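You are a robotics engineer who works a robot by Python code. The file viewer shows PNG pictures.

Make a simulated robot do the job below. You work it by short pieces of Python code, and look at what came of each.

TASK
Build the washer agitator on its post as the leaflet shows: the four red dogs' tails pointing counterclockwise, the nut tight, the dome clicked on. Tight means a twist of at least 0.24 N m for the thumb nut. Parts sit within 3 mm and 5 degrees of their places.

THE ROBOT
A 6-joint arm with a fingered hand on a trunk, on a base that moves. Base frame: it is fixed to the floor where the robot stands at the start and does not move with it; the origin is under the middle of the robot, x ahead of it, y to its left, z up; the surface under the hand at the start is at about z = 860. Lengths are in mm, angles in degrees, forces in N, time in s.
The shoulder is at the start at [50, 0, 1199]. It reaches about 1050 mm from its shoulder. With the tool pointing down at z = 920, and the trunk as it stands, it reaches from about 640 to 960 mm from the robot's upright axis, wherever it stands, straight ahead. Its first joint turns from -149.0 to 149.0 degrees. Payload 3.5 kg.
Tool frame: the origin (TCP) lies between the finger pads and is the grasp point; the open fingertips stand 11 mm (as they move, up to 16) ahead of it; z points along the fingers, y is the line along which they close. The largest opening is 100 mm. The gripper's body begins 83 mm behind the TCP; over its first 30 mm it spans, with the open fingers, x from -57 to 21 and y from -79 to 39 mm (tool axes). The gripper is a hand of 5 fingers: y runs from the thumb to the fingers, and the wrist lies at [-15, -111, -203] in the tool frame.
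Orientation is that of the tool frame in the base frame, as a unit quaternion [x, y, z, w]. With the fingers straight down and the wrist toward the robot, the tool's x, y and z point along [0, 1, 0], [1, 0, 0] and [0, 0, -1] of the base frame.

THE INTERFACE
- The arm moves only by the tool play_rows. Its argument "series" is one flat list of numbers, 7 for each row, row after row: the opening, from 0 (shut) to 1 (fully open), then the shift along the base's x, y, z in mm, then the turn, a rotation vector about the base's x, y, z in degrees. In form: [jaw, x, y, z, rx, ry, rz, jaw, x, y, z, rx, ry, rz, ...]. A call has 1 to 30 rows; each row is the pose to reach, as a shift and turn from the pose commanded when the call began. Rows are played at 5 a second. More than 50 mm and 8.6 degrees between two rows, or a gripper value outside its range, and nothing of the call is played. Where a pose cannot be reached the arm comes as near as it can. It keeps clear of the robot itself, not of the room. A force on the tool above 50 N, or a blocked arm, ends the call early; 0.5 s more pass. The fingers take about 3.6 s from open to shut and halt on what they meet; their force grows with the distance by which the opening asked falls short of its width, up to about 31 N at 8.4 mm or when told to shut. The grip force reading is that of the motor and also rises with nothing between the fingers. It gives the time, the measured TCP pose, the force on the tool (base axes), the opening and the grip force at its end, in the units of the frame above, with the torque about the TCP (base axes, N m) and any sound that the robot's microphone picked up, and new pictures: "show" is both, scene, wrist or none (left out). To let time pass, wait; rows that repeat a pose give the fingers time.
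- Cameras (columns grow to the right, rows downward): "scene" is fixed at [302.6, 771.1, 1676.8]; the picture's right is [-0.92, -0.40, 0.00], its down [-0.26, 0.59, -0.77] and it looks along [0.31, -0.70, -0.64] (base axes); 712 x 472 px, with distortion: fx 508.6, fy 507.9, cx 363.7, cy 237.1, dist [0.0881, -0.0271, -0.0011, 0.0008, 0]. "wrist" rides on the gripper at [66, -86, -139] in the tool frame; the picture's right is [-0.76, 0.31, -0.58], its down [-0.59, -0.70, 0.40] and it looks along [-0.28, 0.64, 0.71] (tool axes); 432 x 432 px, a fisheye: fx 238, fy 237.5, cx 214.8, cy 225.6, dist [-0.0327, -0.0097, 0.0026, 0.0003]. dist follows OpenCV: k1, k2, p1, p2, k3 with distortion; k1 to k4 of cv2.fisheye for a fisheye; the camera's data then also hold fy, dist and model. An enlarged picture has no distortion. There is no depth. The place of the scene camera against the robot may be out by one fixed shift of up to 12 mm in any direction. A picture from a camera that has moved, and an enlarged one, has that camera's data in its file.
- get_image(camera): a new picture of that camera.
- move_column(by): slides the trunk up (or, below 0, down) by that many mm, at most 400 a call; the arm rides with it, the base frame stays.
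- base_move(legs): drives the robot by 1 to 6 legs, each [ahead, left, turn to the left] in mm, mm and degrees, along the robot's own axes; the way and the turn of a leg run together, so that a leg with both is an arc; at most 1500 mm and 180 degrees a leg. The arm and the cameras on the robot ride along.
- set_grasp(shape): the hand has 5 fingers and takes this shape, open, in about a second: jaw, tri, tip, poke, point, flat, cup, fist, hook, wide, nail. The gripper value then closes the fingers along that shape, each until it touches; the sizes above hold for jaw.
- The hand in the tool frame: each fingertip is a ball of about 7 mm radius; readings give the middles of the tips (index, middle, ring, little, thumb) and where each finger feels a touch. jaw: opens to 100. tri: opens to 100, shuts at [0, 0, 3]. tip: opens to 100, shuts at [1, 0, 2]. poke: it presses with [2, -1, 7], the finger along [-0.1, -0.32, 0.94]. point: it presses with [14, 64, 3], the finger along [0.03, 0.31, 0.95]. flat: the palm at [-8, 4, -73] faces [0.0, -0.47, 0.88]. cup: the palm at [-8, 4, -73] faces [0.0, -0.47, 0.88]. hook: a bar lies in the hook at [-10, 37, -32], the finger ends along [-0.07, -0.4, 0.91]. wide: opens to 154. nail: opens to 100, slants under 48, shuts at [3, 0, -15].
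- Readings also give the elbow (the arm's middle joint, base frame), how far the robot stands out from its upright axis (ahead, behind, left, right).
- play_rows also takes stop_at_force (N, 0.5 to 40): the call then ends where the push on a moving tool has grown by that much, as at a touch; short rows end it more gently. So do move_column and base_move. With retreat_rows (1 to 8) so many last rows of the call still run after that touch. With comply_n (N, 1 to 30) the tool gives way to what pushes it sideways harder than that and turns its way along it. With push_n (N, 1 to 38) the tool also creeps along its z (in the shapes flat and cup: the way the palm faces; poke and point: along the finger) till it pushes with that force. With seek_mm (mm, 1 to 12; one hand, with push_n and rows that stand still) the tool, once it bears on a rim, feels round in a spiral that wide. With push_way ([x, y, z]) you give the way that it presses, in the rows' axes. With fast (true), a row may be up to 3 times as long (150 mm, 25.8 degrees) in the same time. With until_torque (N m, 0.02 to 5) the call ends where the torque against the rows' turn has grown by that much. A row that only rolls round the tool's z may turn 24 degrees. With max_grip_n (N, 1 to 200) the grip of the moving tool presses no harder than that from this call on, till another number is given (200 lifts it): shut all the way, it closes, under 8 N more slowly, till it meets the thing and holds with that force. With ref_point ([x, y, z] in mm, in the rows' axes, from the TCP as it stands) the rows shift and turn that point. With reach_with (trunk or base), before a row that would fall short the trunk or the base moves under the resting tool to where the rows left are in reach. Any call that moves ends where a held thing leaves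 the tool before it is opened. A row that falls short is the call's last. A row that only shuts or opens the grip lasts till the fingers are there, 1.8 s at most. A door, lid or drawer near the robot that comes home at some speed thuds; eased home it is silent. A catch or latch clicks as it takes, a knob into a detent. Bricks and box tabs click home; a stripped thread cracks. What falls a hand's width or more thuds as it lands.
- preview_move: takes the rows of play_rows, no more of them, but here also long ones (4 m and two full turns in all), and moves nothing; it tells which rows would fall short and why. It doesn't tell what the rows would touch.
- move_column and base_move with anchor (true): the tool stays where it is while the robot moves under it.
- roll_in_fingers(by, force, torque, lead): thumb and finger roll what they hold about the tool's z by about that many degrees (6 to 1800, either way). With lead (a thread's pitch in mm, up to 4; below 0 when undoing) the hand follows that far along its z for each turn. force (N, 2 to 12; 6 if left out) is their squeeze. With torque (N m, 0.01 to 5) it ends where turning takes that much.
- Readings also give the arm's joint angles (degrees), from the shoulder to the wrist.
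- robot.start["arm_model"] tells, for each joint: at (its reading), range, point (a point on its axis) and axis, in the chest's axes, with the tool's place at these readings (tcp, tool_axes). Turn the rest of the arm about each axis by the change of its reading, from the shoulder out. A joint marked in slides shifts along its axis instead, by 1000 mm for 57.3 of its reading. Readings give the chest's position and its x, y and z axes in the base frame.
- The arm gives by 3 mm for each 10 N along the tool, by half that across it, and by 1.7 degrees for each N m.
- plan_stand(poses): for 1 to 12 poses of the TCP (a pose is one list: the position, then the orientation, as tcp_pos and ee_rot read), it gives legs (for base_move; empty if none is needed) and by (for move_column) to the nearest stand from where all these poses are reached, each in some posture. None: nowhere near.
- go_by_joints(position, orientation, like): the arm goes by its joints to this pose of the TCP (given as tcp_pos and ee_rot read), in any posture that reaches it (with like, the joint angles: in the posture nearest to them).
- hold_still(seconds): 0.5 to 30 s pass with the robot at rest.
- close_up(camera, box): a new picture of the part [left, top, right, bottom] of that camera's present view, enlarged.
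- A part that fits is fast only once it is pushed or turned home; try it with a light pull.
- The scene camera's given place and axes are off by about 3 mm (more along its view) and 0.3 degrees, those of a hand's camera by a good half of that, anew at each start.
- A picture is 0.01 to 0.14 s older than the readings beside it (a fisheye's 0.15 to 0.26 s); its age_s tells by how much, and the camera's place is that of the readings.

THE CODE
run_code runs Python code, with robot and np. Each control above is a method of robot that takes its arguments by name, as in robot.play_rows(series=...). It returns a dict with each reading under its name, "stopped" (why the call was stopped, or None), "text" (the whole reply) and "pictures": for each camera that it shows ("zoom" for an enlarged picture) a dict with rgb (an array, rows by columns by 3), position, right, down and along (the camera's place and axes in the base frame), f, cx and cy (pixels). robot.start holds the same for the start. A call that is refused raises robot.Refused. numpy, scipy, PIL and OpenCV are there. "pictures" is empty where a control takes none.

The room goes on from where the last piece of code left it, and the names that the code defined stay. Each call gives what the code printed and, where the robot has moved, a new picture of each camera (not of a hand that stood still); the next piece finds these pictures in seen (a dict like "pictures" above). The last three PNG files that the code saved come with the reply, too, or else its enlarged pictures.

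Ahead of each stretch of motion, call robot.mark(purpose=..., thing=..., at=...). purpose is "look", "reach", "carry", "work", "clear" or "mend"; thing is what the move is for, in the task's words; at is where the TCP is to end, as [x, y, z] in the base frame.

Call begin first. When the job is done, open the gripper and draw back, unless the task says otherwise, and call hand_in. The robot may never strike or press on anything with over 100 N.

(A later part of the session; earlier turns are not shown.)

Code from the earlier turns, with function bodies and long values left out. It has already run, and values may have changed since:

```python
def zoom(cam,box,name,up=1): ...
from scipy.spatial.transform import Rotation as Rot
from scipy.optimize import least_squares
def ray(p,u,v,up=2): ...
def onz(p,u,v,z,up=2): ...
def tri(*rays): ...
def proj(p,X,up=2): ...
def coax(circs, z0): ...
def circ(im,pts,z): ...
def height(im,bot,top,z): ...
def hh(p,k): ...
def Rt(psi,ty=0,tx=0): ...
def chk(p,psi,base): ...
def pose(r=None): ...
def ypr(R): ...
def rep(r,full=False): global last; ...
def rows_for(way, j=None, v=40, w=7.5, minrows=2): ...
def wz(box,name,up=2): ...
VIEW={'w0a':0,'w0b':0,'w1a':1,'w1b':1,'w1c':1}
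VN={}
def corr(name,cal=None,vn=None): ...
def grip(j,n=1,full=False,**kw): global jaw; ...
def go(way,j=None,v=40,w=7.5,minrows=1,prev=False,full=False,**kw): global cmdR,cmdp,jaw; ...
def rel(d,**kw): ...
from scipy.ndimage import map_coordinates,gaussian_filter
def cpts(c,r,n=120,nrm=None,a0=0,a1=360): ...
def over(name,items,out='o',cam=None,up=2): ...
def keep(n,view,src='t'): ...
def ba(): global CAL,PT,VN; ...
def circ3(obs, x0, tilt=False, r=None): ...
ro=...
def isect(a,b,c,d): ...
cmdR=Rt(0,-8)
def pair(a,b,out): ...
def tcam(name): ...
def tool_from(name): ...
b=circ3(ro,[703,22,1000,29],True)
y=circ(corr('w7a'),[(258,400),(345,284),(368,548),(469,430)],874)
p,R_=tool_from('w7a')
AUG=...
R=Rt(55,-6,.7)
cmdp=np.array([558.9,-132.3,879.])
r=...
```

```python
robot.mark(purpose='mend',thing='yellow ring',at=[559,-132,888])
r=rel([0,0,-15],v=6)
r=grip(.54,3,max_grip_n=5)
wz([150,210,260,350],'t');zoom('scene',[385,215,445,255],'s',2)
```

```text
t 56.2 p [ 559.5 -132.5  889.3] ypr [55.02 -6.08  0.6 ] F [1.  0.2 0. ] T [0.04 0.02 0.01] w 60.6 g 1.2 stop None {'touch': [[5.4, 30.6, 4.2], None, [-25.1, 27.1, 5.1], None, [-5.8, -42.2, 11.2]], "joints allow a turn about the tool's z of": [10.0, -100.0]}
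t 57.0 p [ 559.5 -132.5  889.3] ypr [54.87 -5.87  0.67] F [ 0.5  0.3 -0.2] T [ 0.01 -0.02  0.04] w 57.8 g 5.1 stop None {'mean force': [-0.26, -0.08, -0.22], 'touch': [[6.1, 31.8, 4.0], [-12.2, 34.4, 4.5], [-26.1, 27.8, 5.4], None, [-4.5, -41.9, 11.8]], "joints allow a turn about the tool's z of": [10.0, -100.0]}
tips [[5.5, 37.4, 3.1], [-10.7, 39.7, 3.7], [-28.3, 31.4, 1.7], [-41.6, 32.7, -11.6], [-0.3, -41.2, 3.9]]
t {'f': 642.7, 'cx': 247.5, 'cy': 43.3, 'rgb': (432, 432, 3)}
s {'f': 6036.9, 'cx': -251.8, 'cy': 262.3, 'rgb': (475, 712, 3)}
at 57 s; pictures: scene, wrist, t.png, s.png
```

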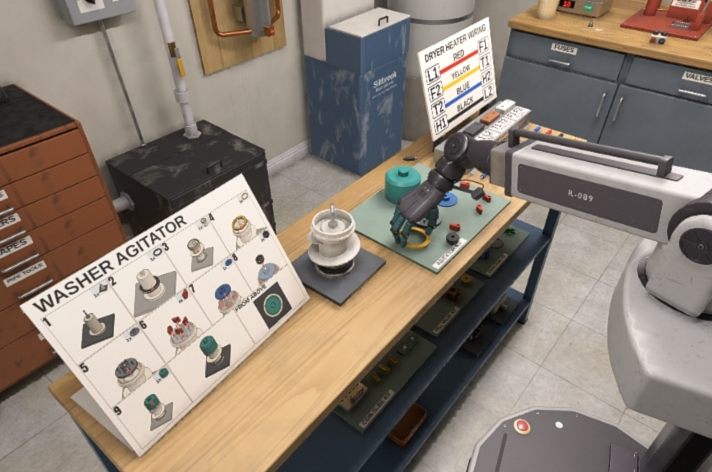

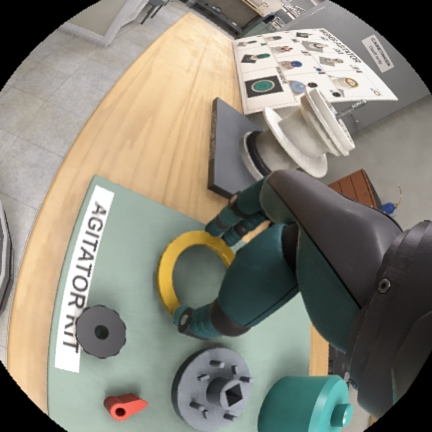

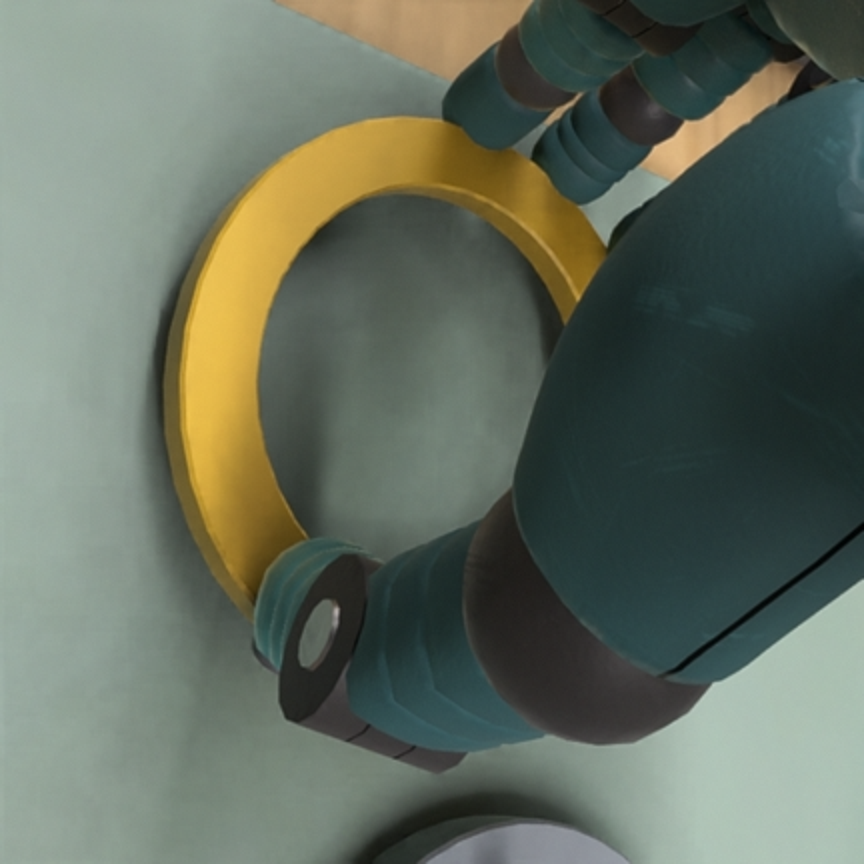

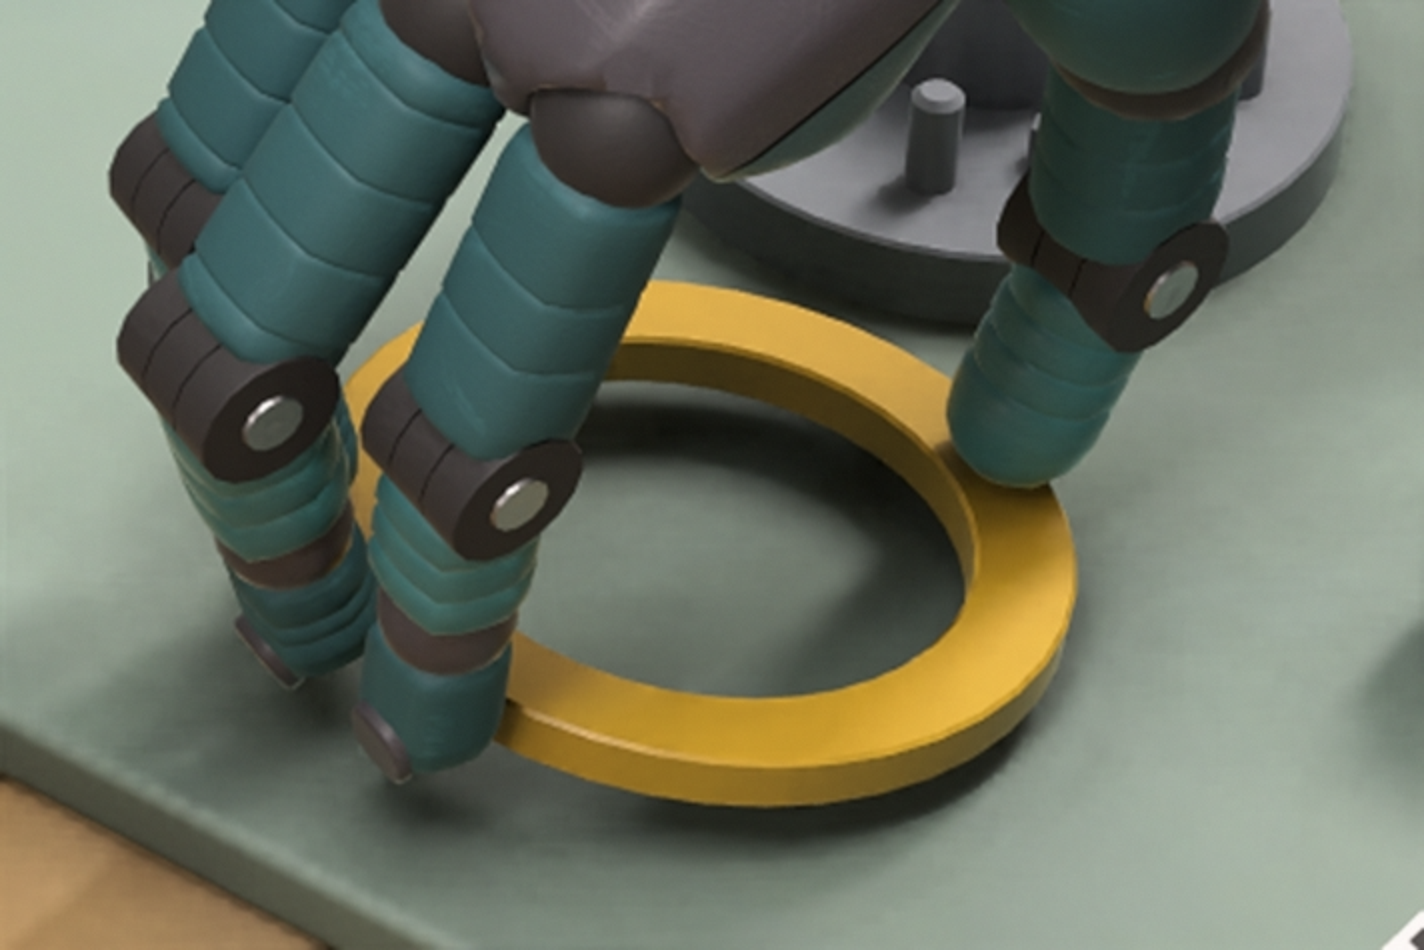

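```python
def edges(cam,P,T,k=8,up=2,sig=.7,minm=6):
    # P: 3D points, T: 3D tangents. returns found pixel positions, normals, strength
    im=gaussian_filter(cam['rgb'].astype(float),(sig,sig,0))
    q=proj(cam,P,up);t=proj(cam,P+T*.05,up)-q;t/=np.linalg.norm(t,axis=1)[:,None];n=np.c_[-t[:,1],t[:,0]]
    s=np.arange(-k-1,k+1.01,.25);S=(q[:,None]+n[:,None]*s[None,:,None]+.5)/up-.5
    V=np.stack([map_coordinates(im[...,c],[S[...,1],S[...,0]],order=3,mode='nearest') for c in range(3)],-1)
    g=np.linalg.norm(V[:,8:]-V[:,:-8],axis=-1);ss=s[4:-4];i=g.argmax(1);m=g.max(1)
    h,w=im.shape[:2]
    ok=(i>0)&(i<len(ss)-1)&(m>minm)&(q[:,0]>4)&(q[:,1]>4)&(q[:,0]<w*up-4)&(q[:,1]<h*up-4)
    return q+n*ss[i][:,None],n,ok
def mcirc(r,z=0,n=90,c=(0,0),a0=0,a1=360):
    a=np.radians(np.linspace(a0,a1,n,endpoint=False));return np.c_[c[0]+r*np.cos(a),c[1]+r*np.sin(a),0*a+z],np.c_[-np.sin(a),np.cos(a),0*a]
def mline(a,b,n=12):
    a,b=np.array(a,float),np.array(b,float);t=np.linspace(.08,.92,n)[:,None];return a+(b-a)*t,np.tile((b-a)/np.linalg.norm(b-a),(n,1))
def mcat(*L): return np.vstack([l[0] for l in L]),np.vstack([l[1] for l in L])
def xR(x): return Rot.from_rotvec([x[3],x[4],0],degrees=True)*Rot.from_euler('z',x[5],degrees=True)
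def efit(views,x0,ks=(10,6,3),sig=(50,50,50,20,20,.01),show=None):
    # views: list of (cam, (P,T)); x = centre, tilt x, tilt y, yaw
    x=np.array(x0,float);x0=x.copy();views=[(corr(c) if isinstance(c,str) else c,m) for c,m in views]
    for k in ks:
        E=[edges(c,xR(x).apply(m[0])+x[:3],xR(x).apply(m[1]),k) for c,m in views]
        def res(x):
            return np.concatenate([((proj(c,xR(x).apply(m[0])+x[:3])-q)*n).sum(1)[ok] for (c,m),(q,n,ok) in zip(views,E)])
        for it in range(6):
            w=1/np.sqrt(1+(res(x)/(k/5 if it else 10))**2)
            s=least_squares(lambda x:np.r_[res(x)*w,3*(x-x0)/np.array(sig)],x);x=s.x
    e=res(x);print('fit',x,'n',len(e),'inl',int((abs(e)<1.2).sum()))
    if show:
        for i,(c,m) in enumerate(views): over(None,[xR(x).apply(m[0])+x[:3]],show+str(i),cam=c)
    return x
y=circ3([('t',[(258,380),(400,183),(300,244),(285,500),(520,221),(575,295)]),('s',[(650,336),(850,381),(980,555),(750,697),(600,676),(900,661)])],[560,-140,880,29],True);print(y)
YM=mcat(mcirc(28.9),mcirc(38.6))
x=efit([('t',YM),('s',YM)],[*y[:3],y[4],y[5],0],show='o')
p,R_=tool_from('t');print(R_.inv().apply(x[:3]-p),R_.inv().apply(xR(x).apply([0,0,-1])),cmdp,p)
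```

```text
[ 563.02 -140.1   881.65   58.25    2.47   -2.77    0.79]
fit [ 561.67 -139.49  881.82    2.59   -3.06    0.  ] n 130 inl 74
[-3.24 -2.9   8.36] [0.08 0.08 0.99] [ 558.9 -132.3  888. ] [ 560.06 -134.71  889.78]
at 57 s; pictures: o0.png, o1.png
```

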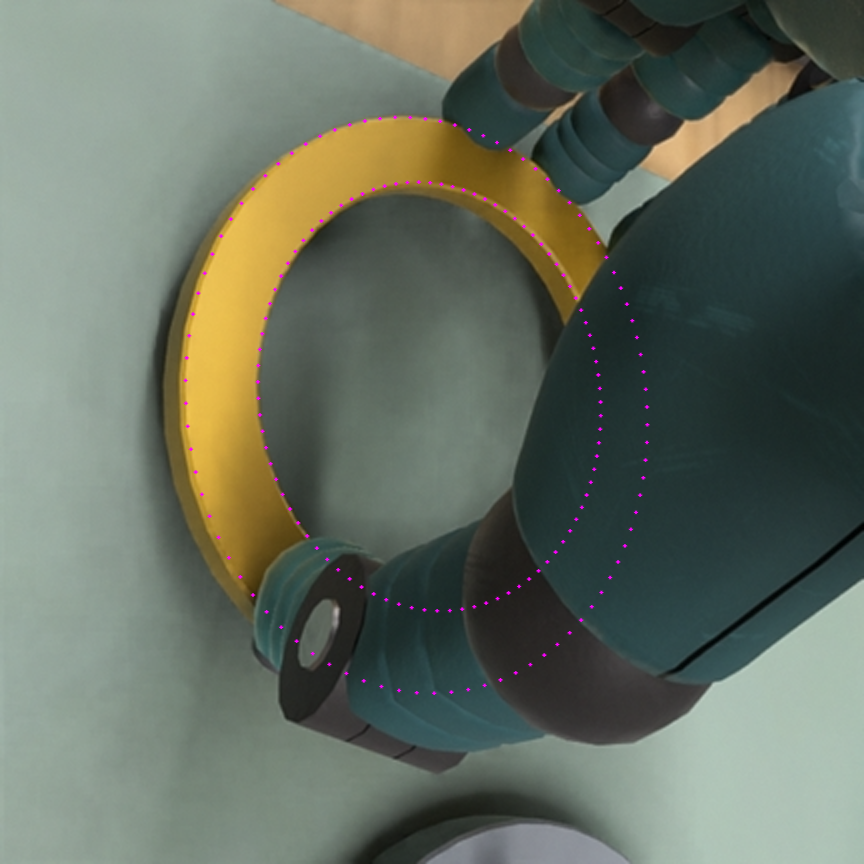

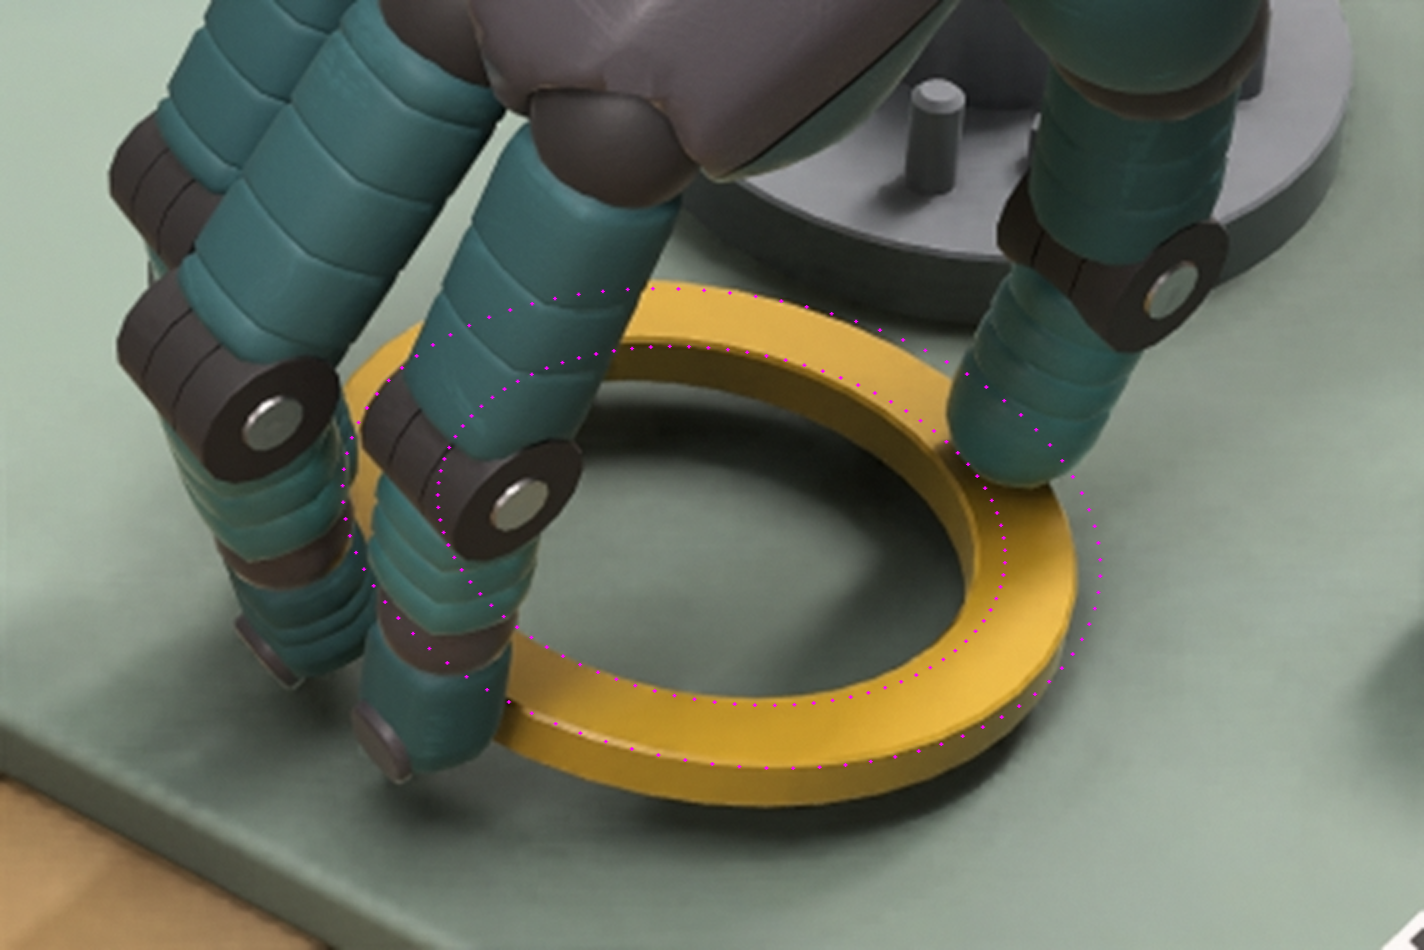

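```python
robot.mark(purpose='carry',thing='yellow ring',at=[694,27,1012])
RL=Rot.from_rotvec([-2.6,3.06,0],degrees=True)*cmdR
r=go((cmdp+[2,2,30],RL),v=8)
print(r.get('touch'))
if r['grasp_force']>3.5:
    R=Rot.from_euler('z',-12,degrees=True)*RL
    t=np.array([698.5,21,1015])-np.array([2.8,-1.2,2.2])-R.apply([-3.2,-2.9,8.4]);print(t)
    r=go([([580,-105,1010],RL),([650,-20,1085],R),([t[0],t[1],1082],R),(t,R)],v=22)
wz([140,200,270,350],'t');zoom('scene',[298,195,368,242],'s',2)
```

```text
t 58.5 p [ 562.5 -131.4  919.1] ypr [54.82 -5.07  4.52] F [-0.7 -0.4  0. ] T [ 0.05 -0.02  0.02] w 57.5 g 5.2 stop None {'touch': [[6.3, 31.8, 3.7], [-11.4, 32.0, 4.4], [-25.4, 28.1, 5.0], None, [-5.3, -42.9, 12.2]], "joints allow a turn about the tool's z of": [10.0, -90.0]}
[[6.3, 31.8, 3.7], [-11.4, 32.0, 4.4], [-25.4, 28.1, 5.0], None, [-5.3, -42.9, 12.2]]
[ 695.62   27.48 1020.63]
t 62.7 p [ 696.9   25.3 1020. ] ypr [43.18 -5.15  4.63] F [ 0.   0.4 -0.4] T [0.02 0.   0.02] w 57.5 g 5.2 stop None {'touch': [[6.3, 30.7, 3.6], [-11.7, 33.0, 4.2], [-26.3, 28.4, 5.8], None, [-4.9, -42.7, 12.4]], "joints allow a turn about the tool's z of": [160.0, -80.0]}
t {'f': 597.1, 'cx': 246.1, 'cy': 66.9, 'rgb': (432, 432, 3)}
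s {'f': 5129.4, 'cx': 665.0, 'cy': 424.9, 'rgb': (475, 712, 3)}
at 63 s; pictures: scene, wrist, t.png, s.png
```

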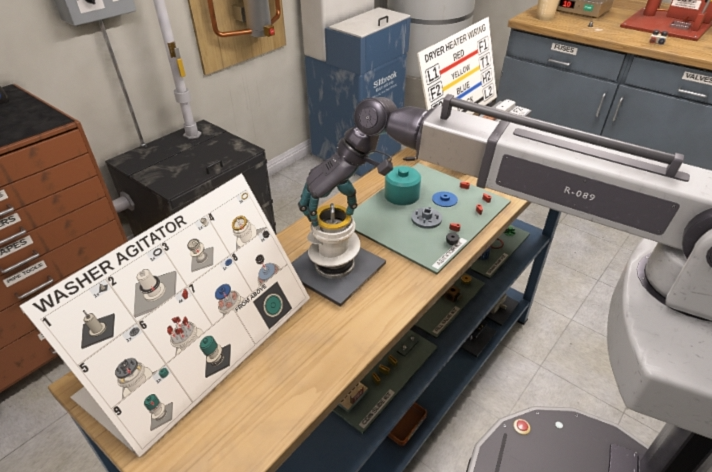

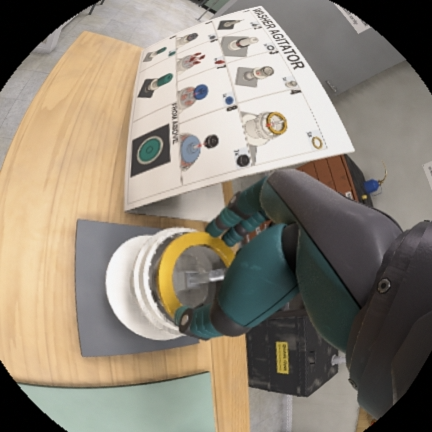

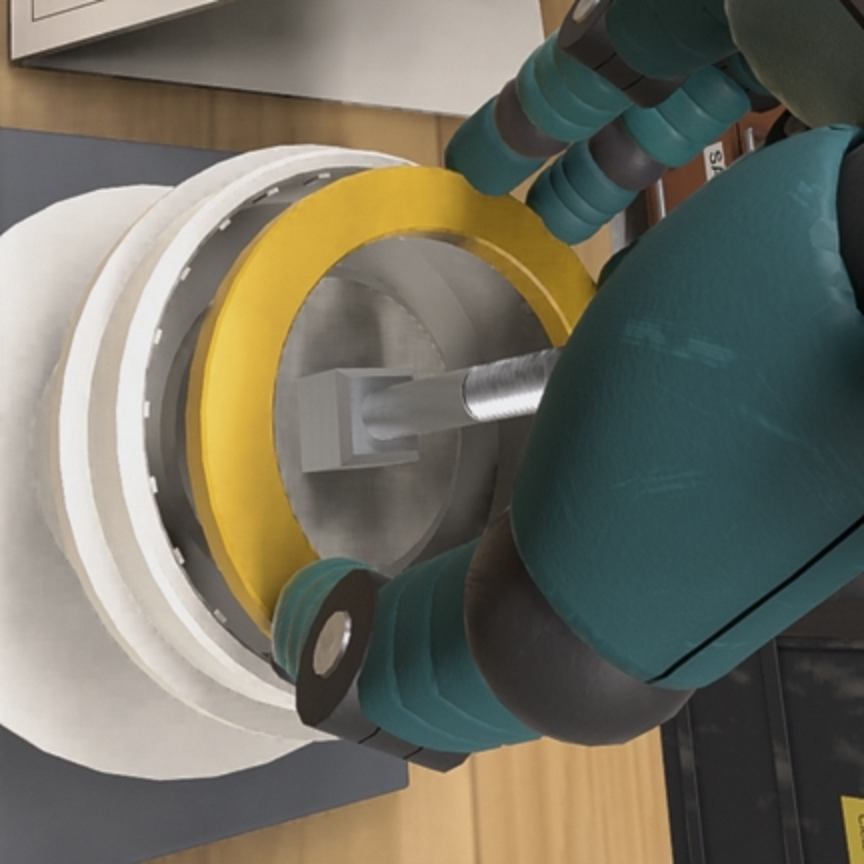

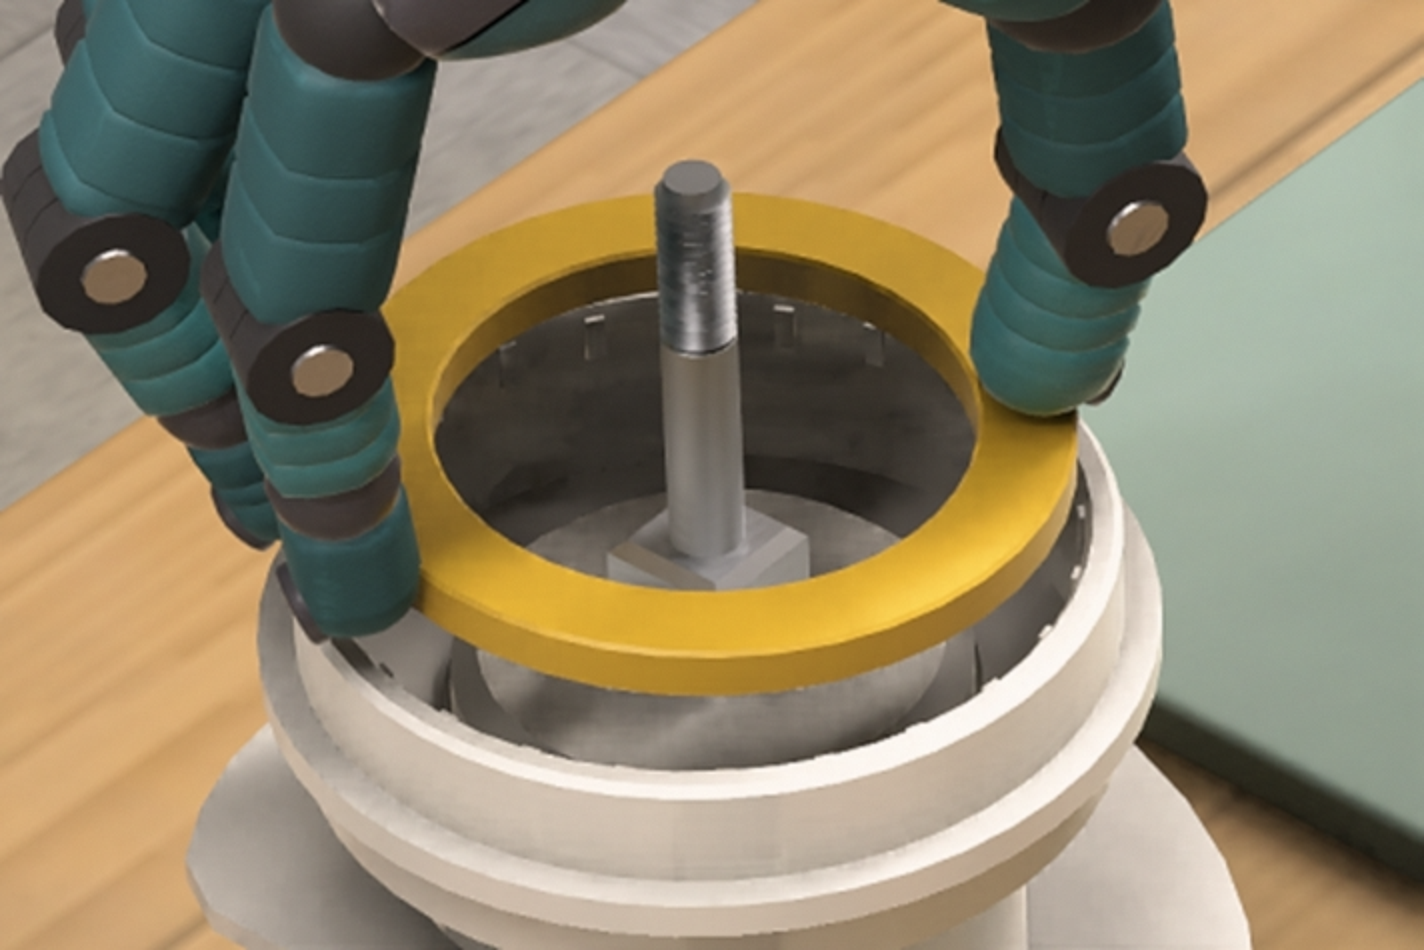

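```python
nv=[20]
def locate(name,obs,others=()):
    # refine a wrist view's pose from known points: obs=[(img,X,(u,v))]
    nv[0]+=1;v=nv[0]
    for n in (name,*others): VIEW[n]=v
    def res(e):
        return np.r_[e/np.r_[[1.]*3,[.12]*3],np.concatenate([(proj(corr(n,None,{v:e}),X)[0]-q)/1. for n,X,q in obs])]
    s=least_squares(res,np.zeros(6));VN[v]=s.x;print('view',s.x,s.fun[6:])
_wz=wz
def wz(box,name,up=2):
    VIEW.pop(name,None);return _wz(box,name,up)
PT['sq3']=PT['sq1']+PT['sq2']-PT['sq0']
locate('t',[('t',PT[k],q) for k,q in dict(sq0=(336,369),sq2=(341,468),sq0b=(300,377),sq1=(413,369),sq3=(418,461)).items()])
y=circ3([('t',[(273,410),(415,229),(330,268),(300,530),(520,270)]),('s',[(428,420),(982,410),(705,591),(560,561),(850,563),(780,250),(600,259)])],[699,21,1015,29],True);print(y)
x=efit([('t',YM),('s',YM)],[*y[:3],y[4],y[5],0])
RM=mcat(mcirc(40.5),mcirc(44.2,-1.2))
a=efit([('t',RM),('s6',RM),('w6a',RM)],[*AUG[:3],0,0,0],sig=(50,50,50,.01,.01,.01),show='o')
```

```text
view [-0.19 -0.91  1.8  -0.05 -0.03  0.04] [ 0.45  1.46  0.16  0.6  -2.46 -0.59  0.4  -1.51  1.6  -0.02]
[ 699.83   17.75 1014.27   57.44   -0.4    -1.84    0.23]
fit [ 699.79   17.84 1014.08    0.1    -2.19    0.  ] n 176 inl 130
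fit [ 698.66   20.85 1002.     -0.     -0.     -0.  ] n 261 inl 162
at 63 s; pictures: o0.png, o1.png, o2.png
```

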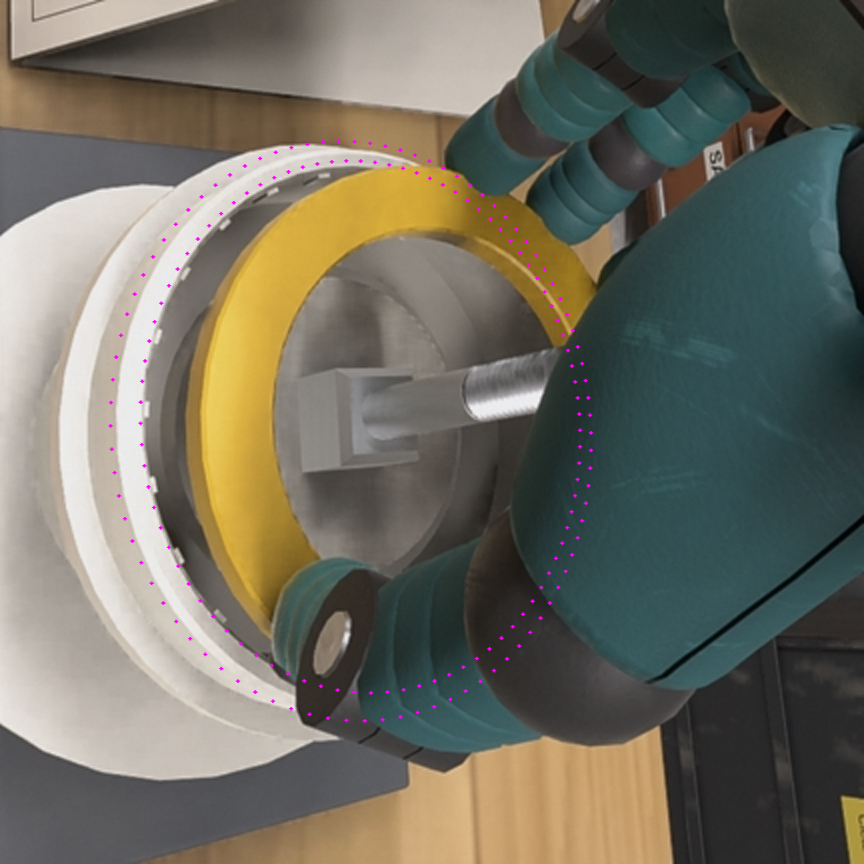

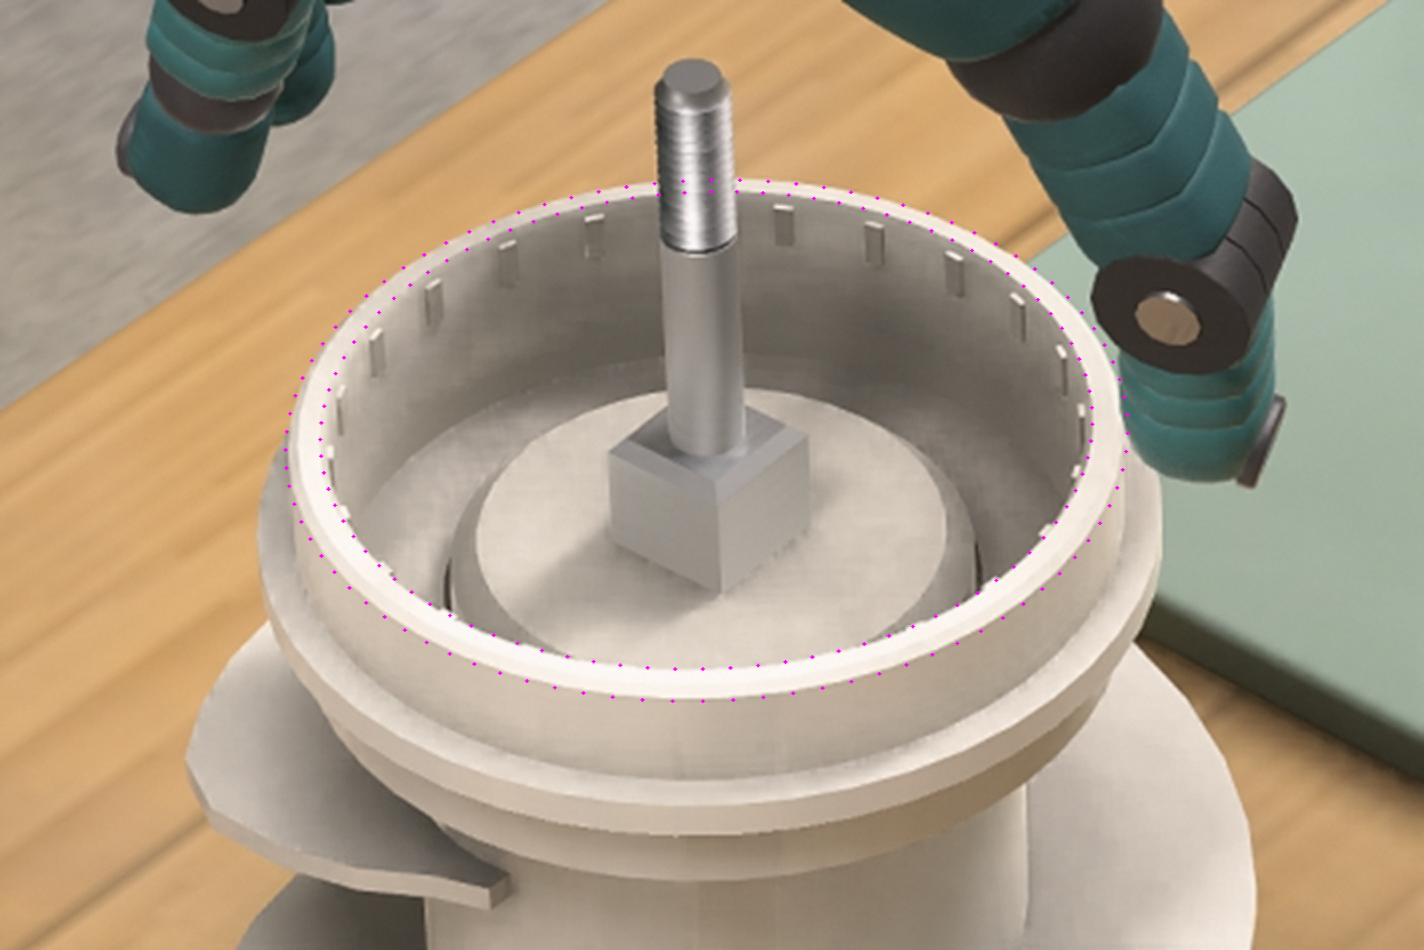

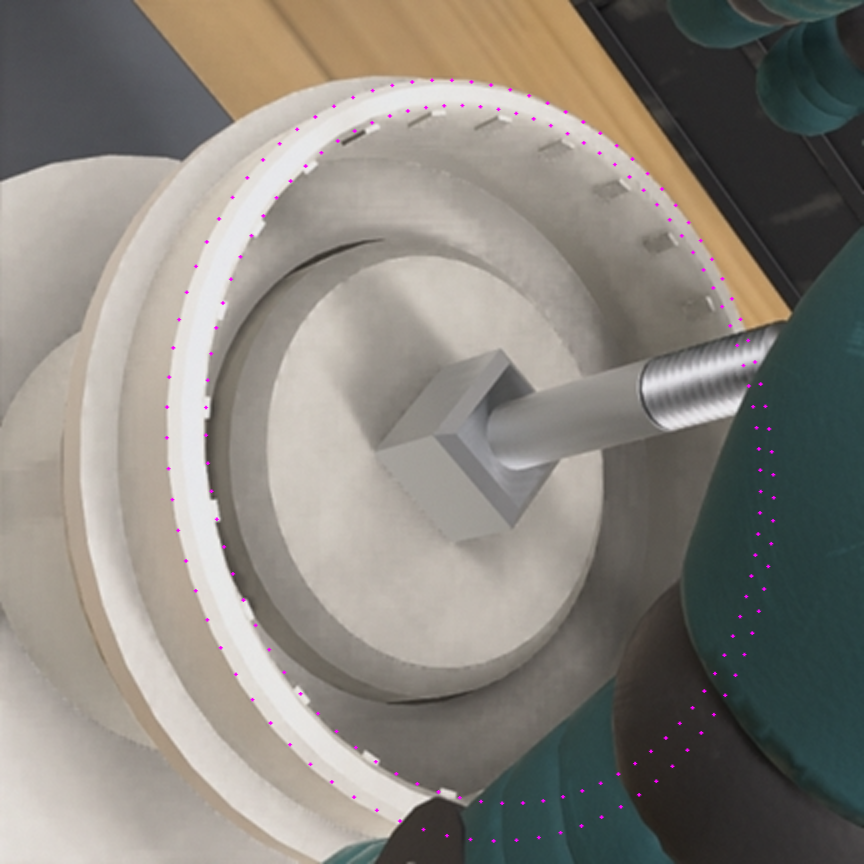

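```python
R=Rot.from_rotvec([0,1.8,0],degrees=True)*cmdR
r=go((cmdp+[-.85,3.0,-4],R),v=4)
r=rel([0,0,-7],v=1,stop_at_force=2)
wz([140,200,270,350],'t');zoom('scene',[298,195,368,242],'s',2)
```

```text
t 64.0 p [ 696.6   30.6 1018.2] ypr [43.19 -3.85  5.95] F [ 0.4  0.  -0.7] T [ 0.03 -0.01  0.  ] w 57.5 g 4.6 stop None {'touch': [[6.3, 30.7, 4.2], [-11.5, 33.4, 3.7], [-25.7, 28.2, 4.3], None, [-4.4, -42.7, 11.8]], "joints allow a turn about the tool's z of": [160.0, -40.0]}
t 65.7 p [ 695.    28.8 1015. ] ypr [43.3  -4.01  5.76] F [-0.3  0.1  1.5] T [ 0.08 -0.03 -0.02] w 57.5 g 5.5 stop stopped in row 6: the force on the tool changed by as much as was asked; the commanded pose now lies on the row's line, as far along as the tool got {'touch': [[6.3, 32.0, 5.2], [-10.2, 34.4, 6.2], [-25.9, 27.7, 5.2], None, [-5.2, -43.3, 11.7]], "joints allow a turn about the tool's z of": [160.0, -40.0], 'stopped in row 6': "the force on the tool changed by as much as was asked; the commanded pose now lies on the row's line, as far along as the tool got"}
t {'f': 597.1, 'cx': 246.1, 'cy': 66.9, 'rgb': (432, 432, 3)}
s {'f': 5129.4, 'cx': 665.0, 'cy': 424.9, 'rgb': (475, 712, 3)}
at 66 s; pictures: scene, wrist, t.png, s.png
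```

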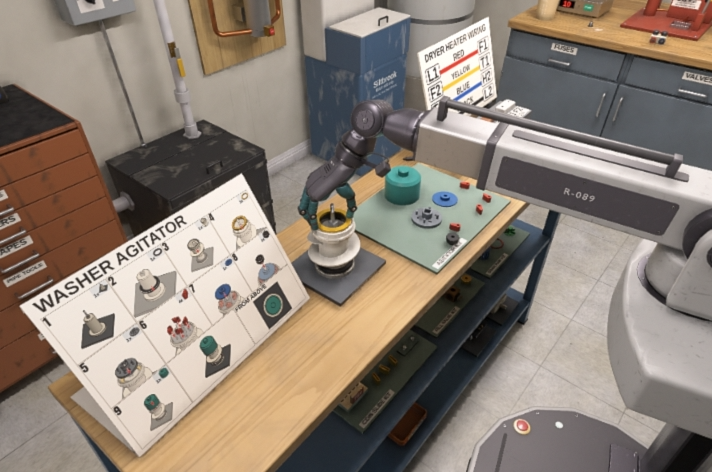

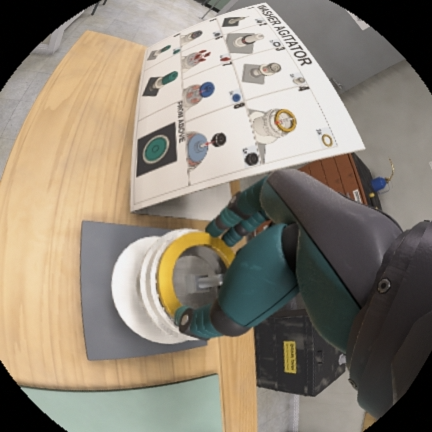

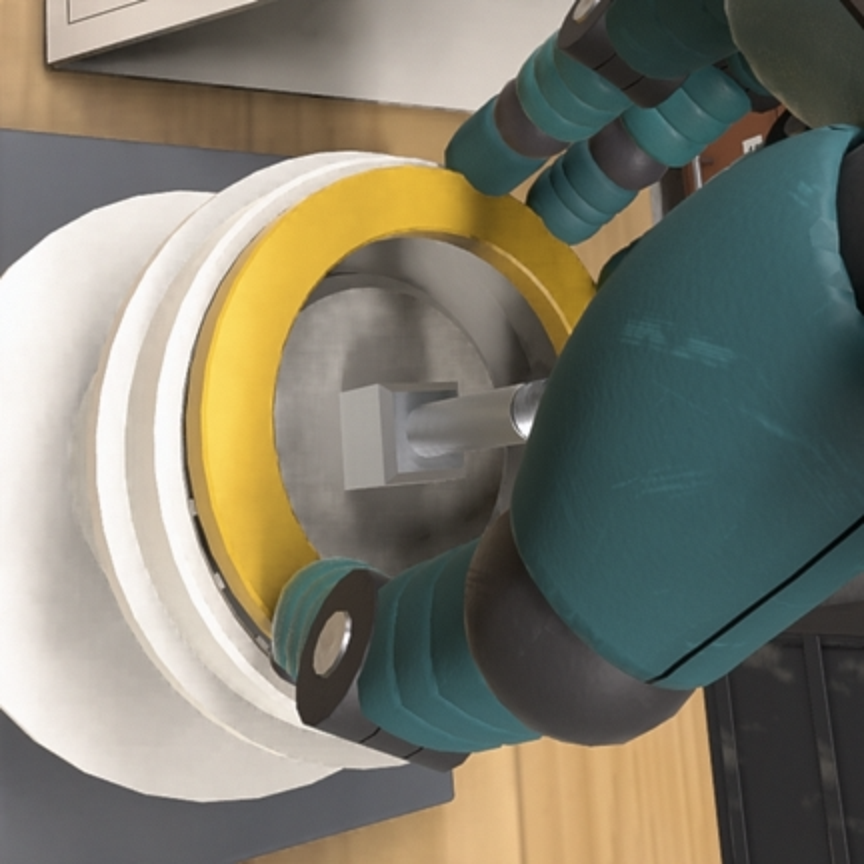

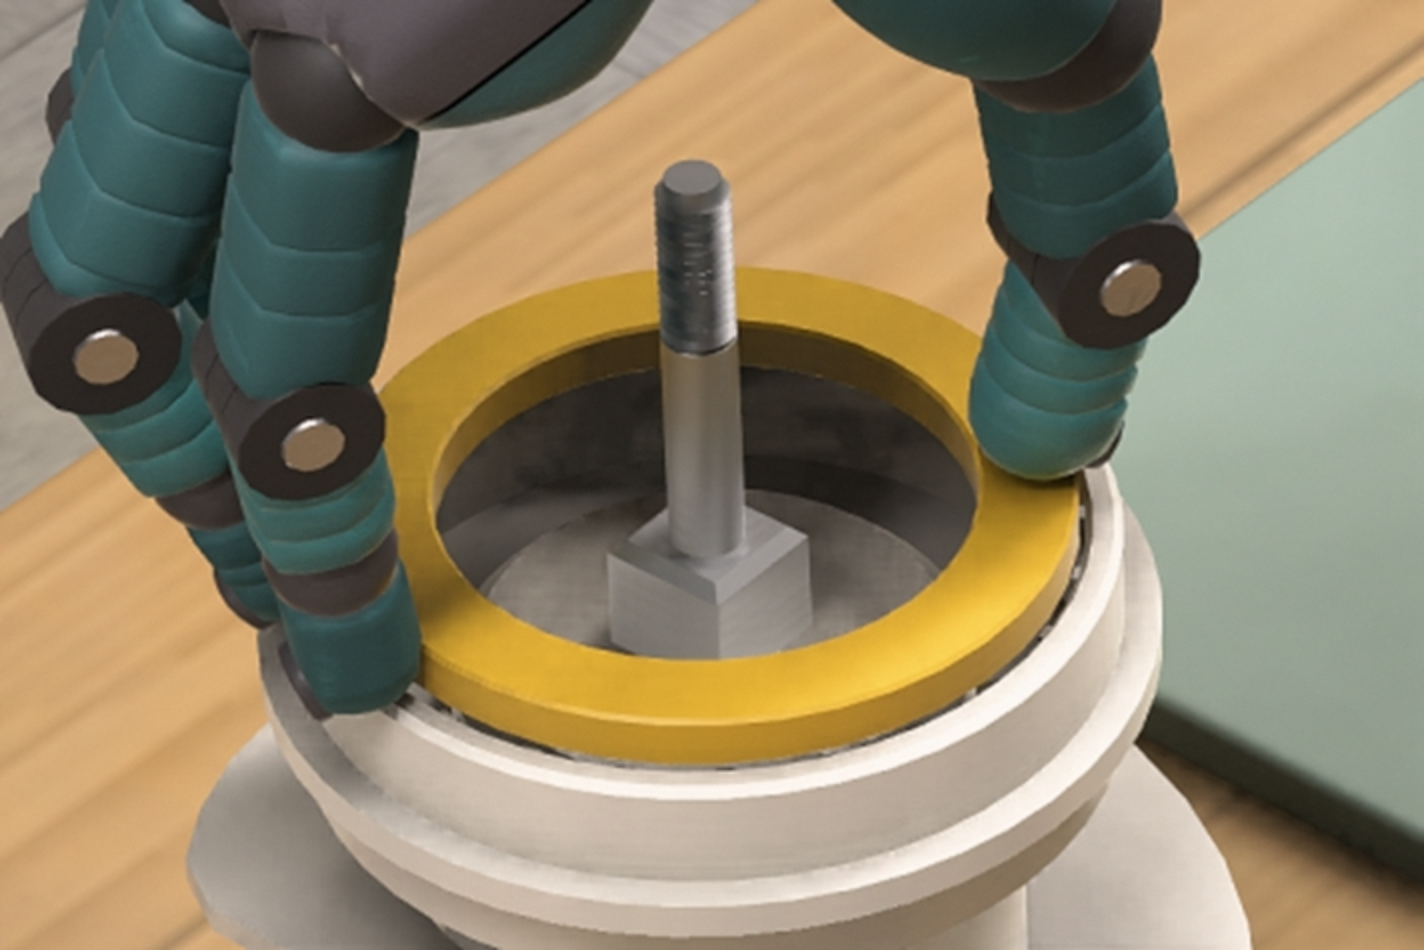

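```python
locate('t',[('t',PT[k],q) for k,q in dict(sq0=(378,384),sq2=(384,487),sq0b=(339,392),sq1=(457,382),sq3=(465,477)).items()])
x=efit([('t',YM),('s',YM)],[698.8,20.5,1007.5,0,0,0],ks=(14,8,4,3))
```

```text
view [ 1.11 -0.32  0.1   0.01 -0.05 -0.01] [ 0.49  1.77  0.35 -0.56  0.11 -1.02 -0.08 -0.59 -0.74  0.38]
fit [ 697.64   21.92 1007.94    0.16   -0.94    0.  ] n 169 inl 125
at 66 s; pictures: none, as the robot has not moved
```

```python
r=rel([1.0,-.8,.4],minrows=2)
wz([140,200,270,350],'t0')
robot.mark(purpose='clear',thing='yellow ring',at=cmdp.tolist())
r=grip(.80,1)
wz([140,200,270,350],'t');zoom('scene',[298,195,368,242],'s',2)
```

```text
t 66.1 p [ 697.4   29.3 1015.8] ypr [43.3  -4.01  5.76] F [0.5 0.2 0.5] T [0.02 0.   0.03] w 57.5 g 5.4 stop None {'touch': [[5.8, 32.1, 3.4], [-11.8, 33.6, 4.2], [-25.5, 27.8, 4.8], None, [-5.5, -42.8, 12.3]], "joints allow a turn about the tool's z of": [160.0, -40.0]}
t0 {'f': 597.1, 'cx': 246.1, 'cy': 66.9, 'rgb': (432, 432, 3)}
t 67.8 p [ 697.4   29.3 1015.8] ypr [43.04 -3.97  5.9 ] F [-0.1 -0.1 -0.1] T [-0.01 -0.02  0.02] w 75.7 g 0.0 stop None {'mean force': [-0.11, 0.26, 0.18], "joints allow a turn about the tool's z of": [160.0, -40.0]}
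tips [[5.7, 46.0, 1.3], [-10.9, 46.3, 3.4], [-27.5, 46.1, 1.2], [-42.7, 47.2, -17.1], [0.1, -48.2, 2.3]]
t {'f': 597.1, 'cx': 246.1, 'cy': 66.9, 'rgb': (432, 432, 3)}
s {'f': 5129.4, 'cx': 665.0, 'cy': 424.9, 'rgb': (475, 712, 3)}
at 68 s; pictures: scene, wrist, t0.png, t.png, s.png
```

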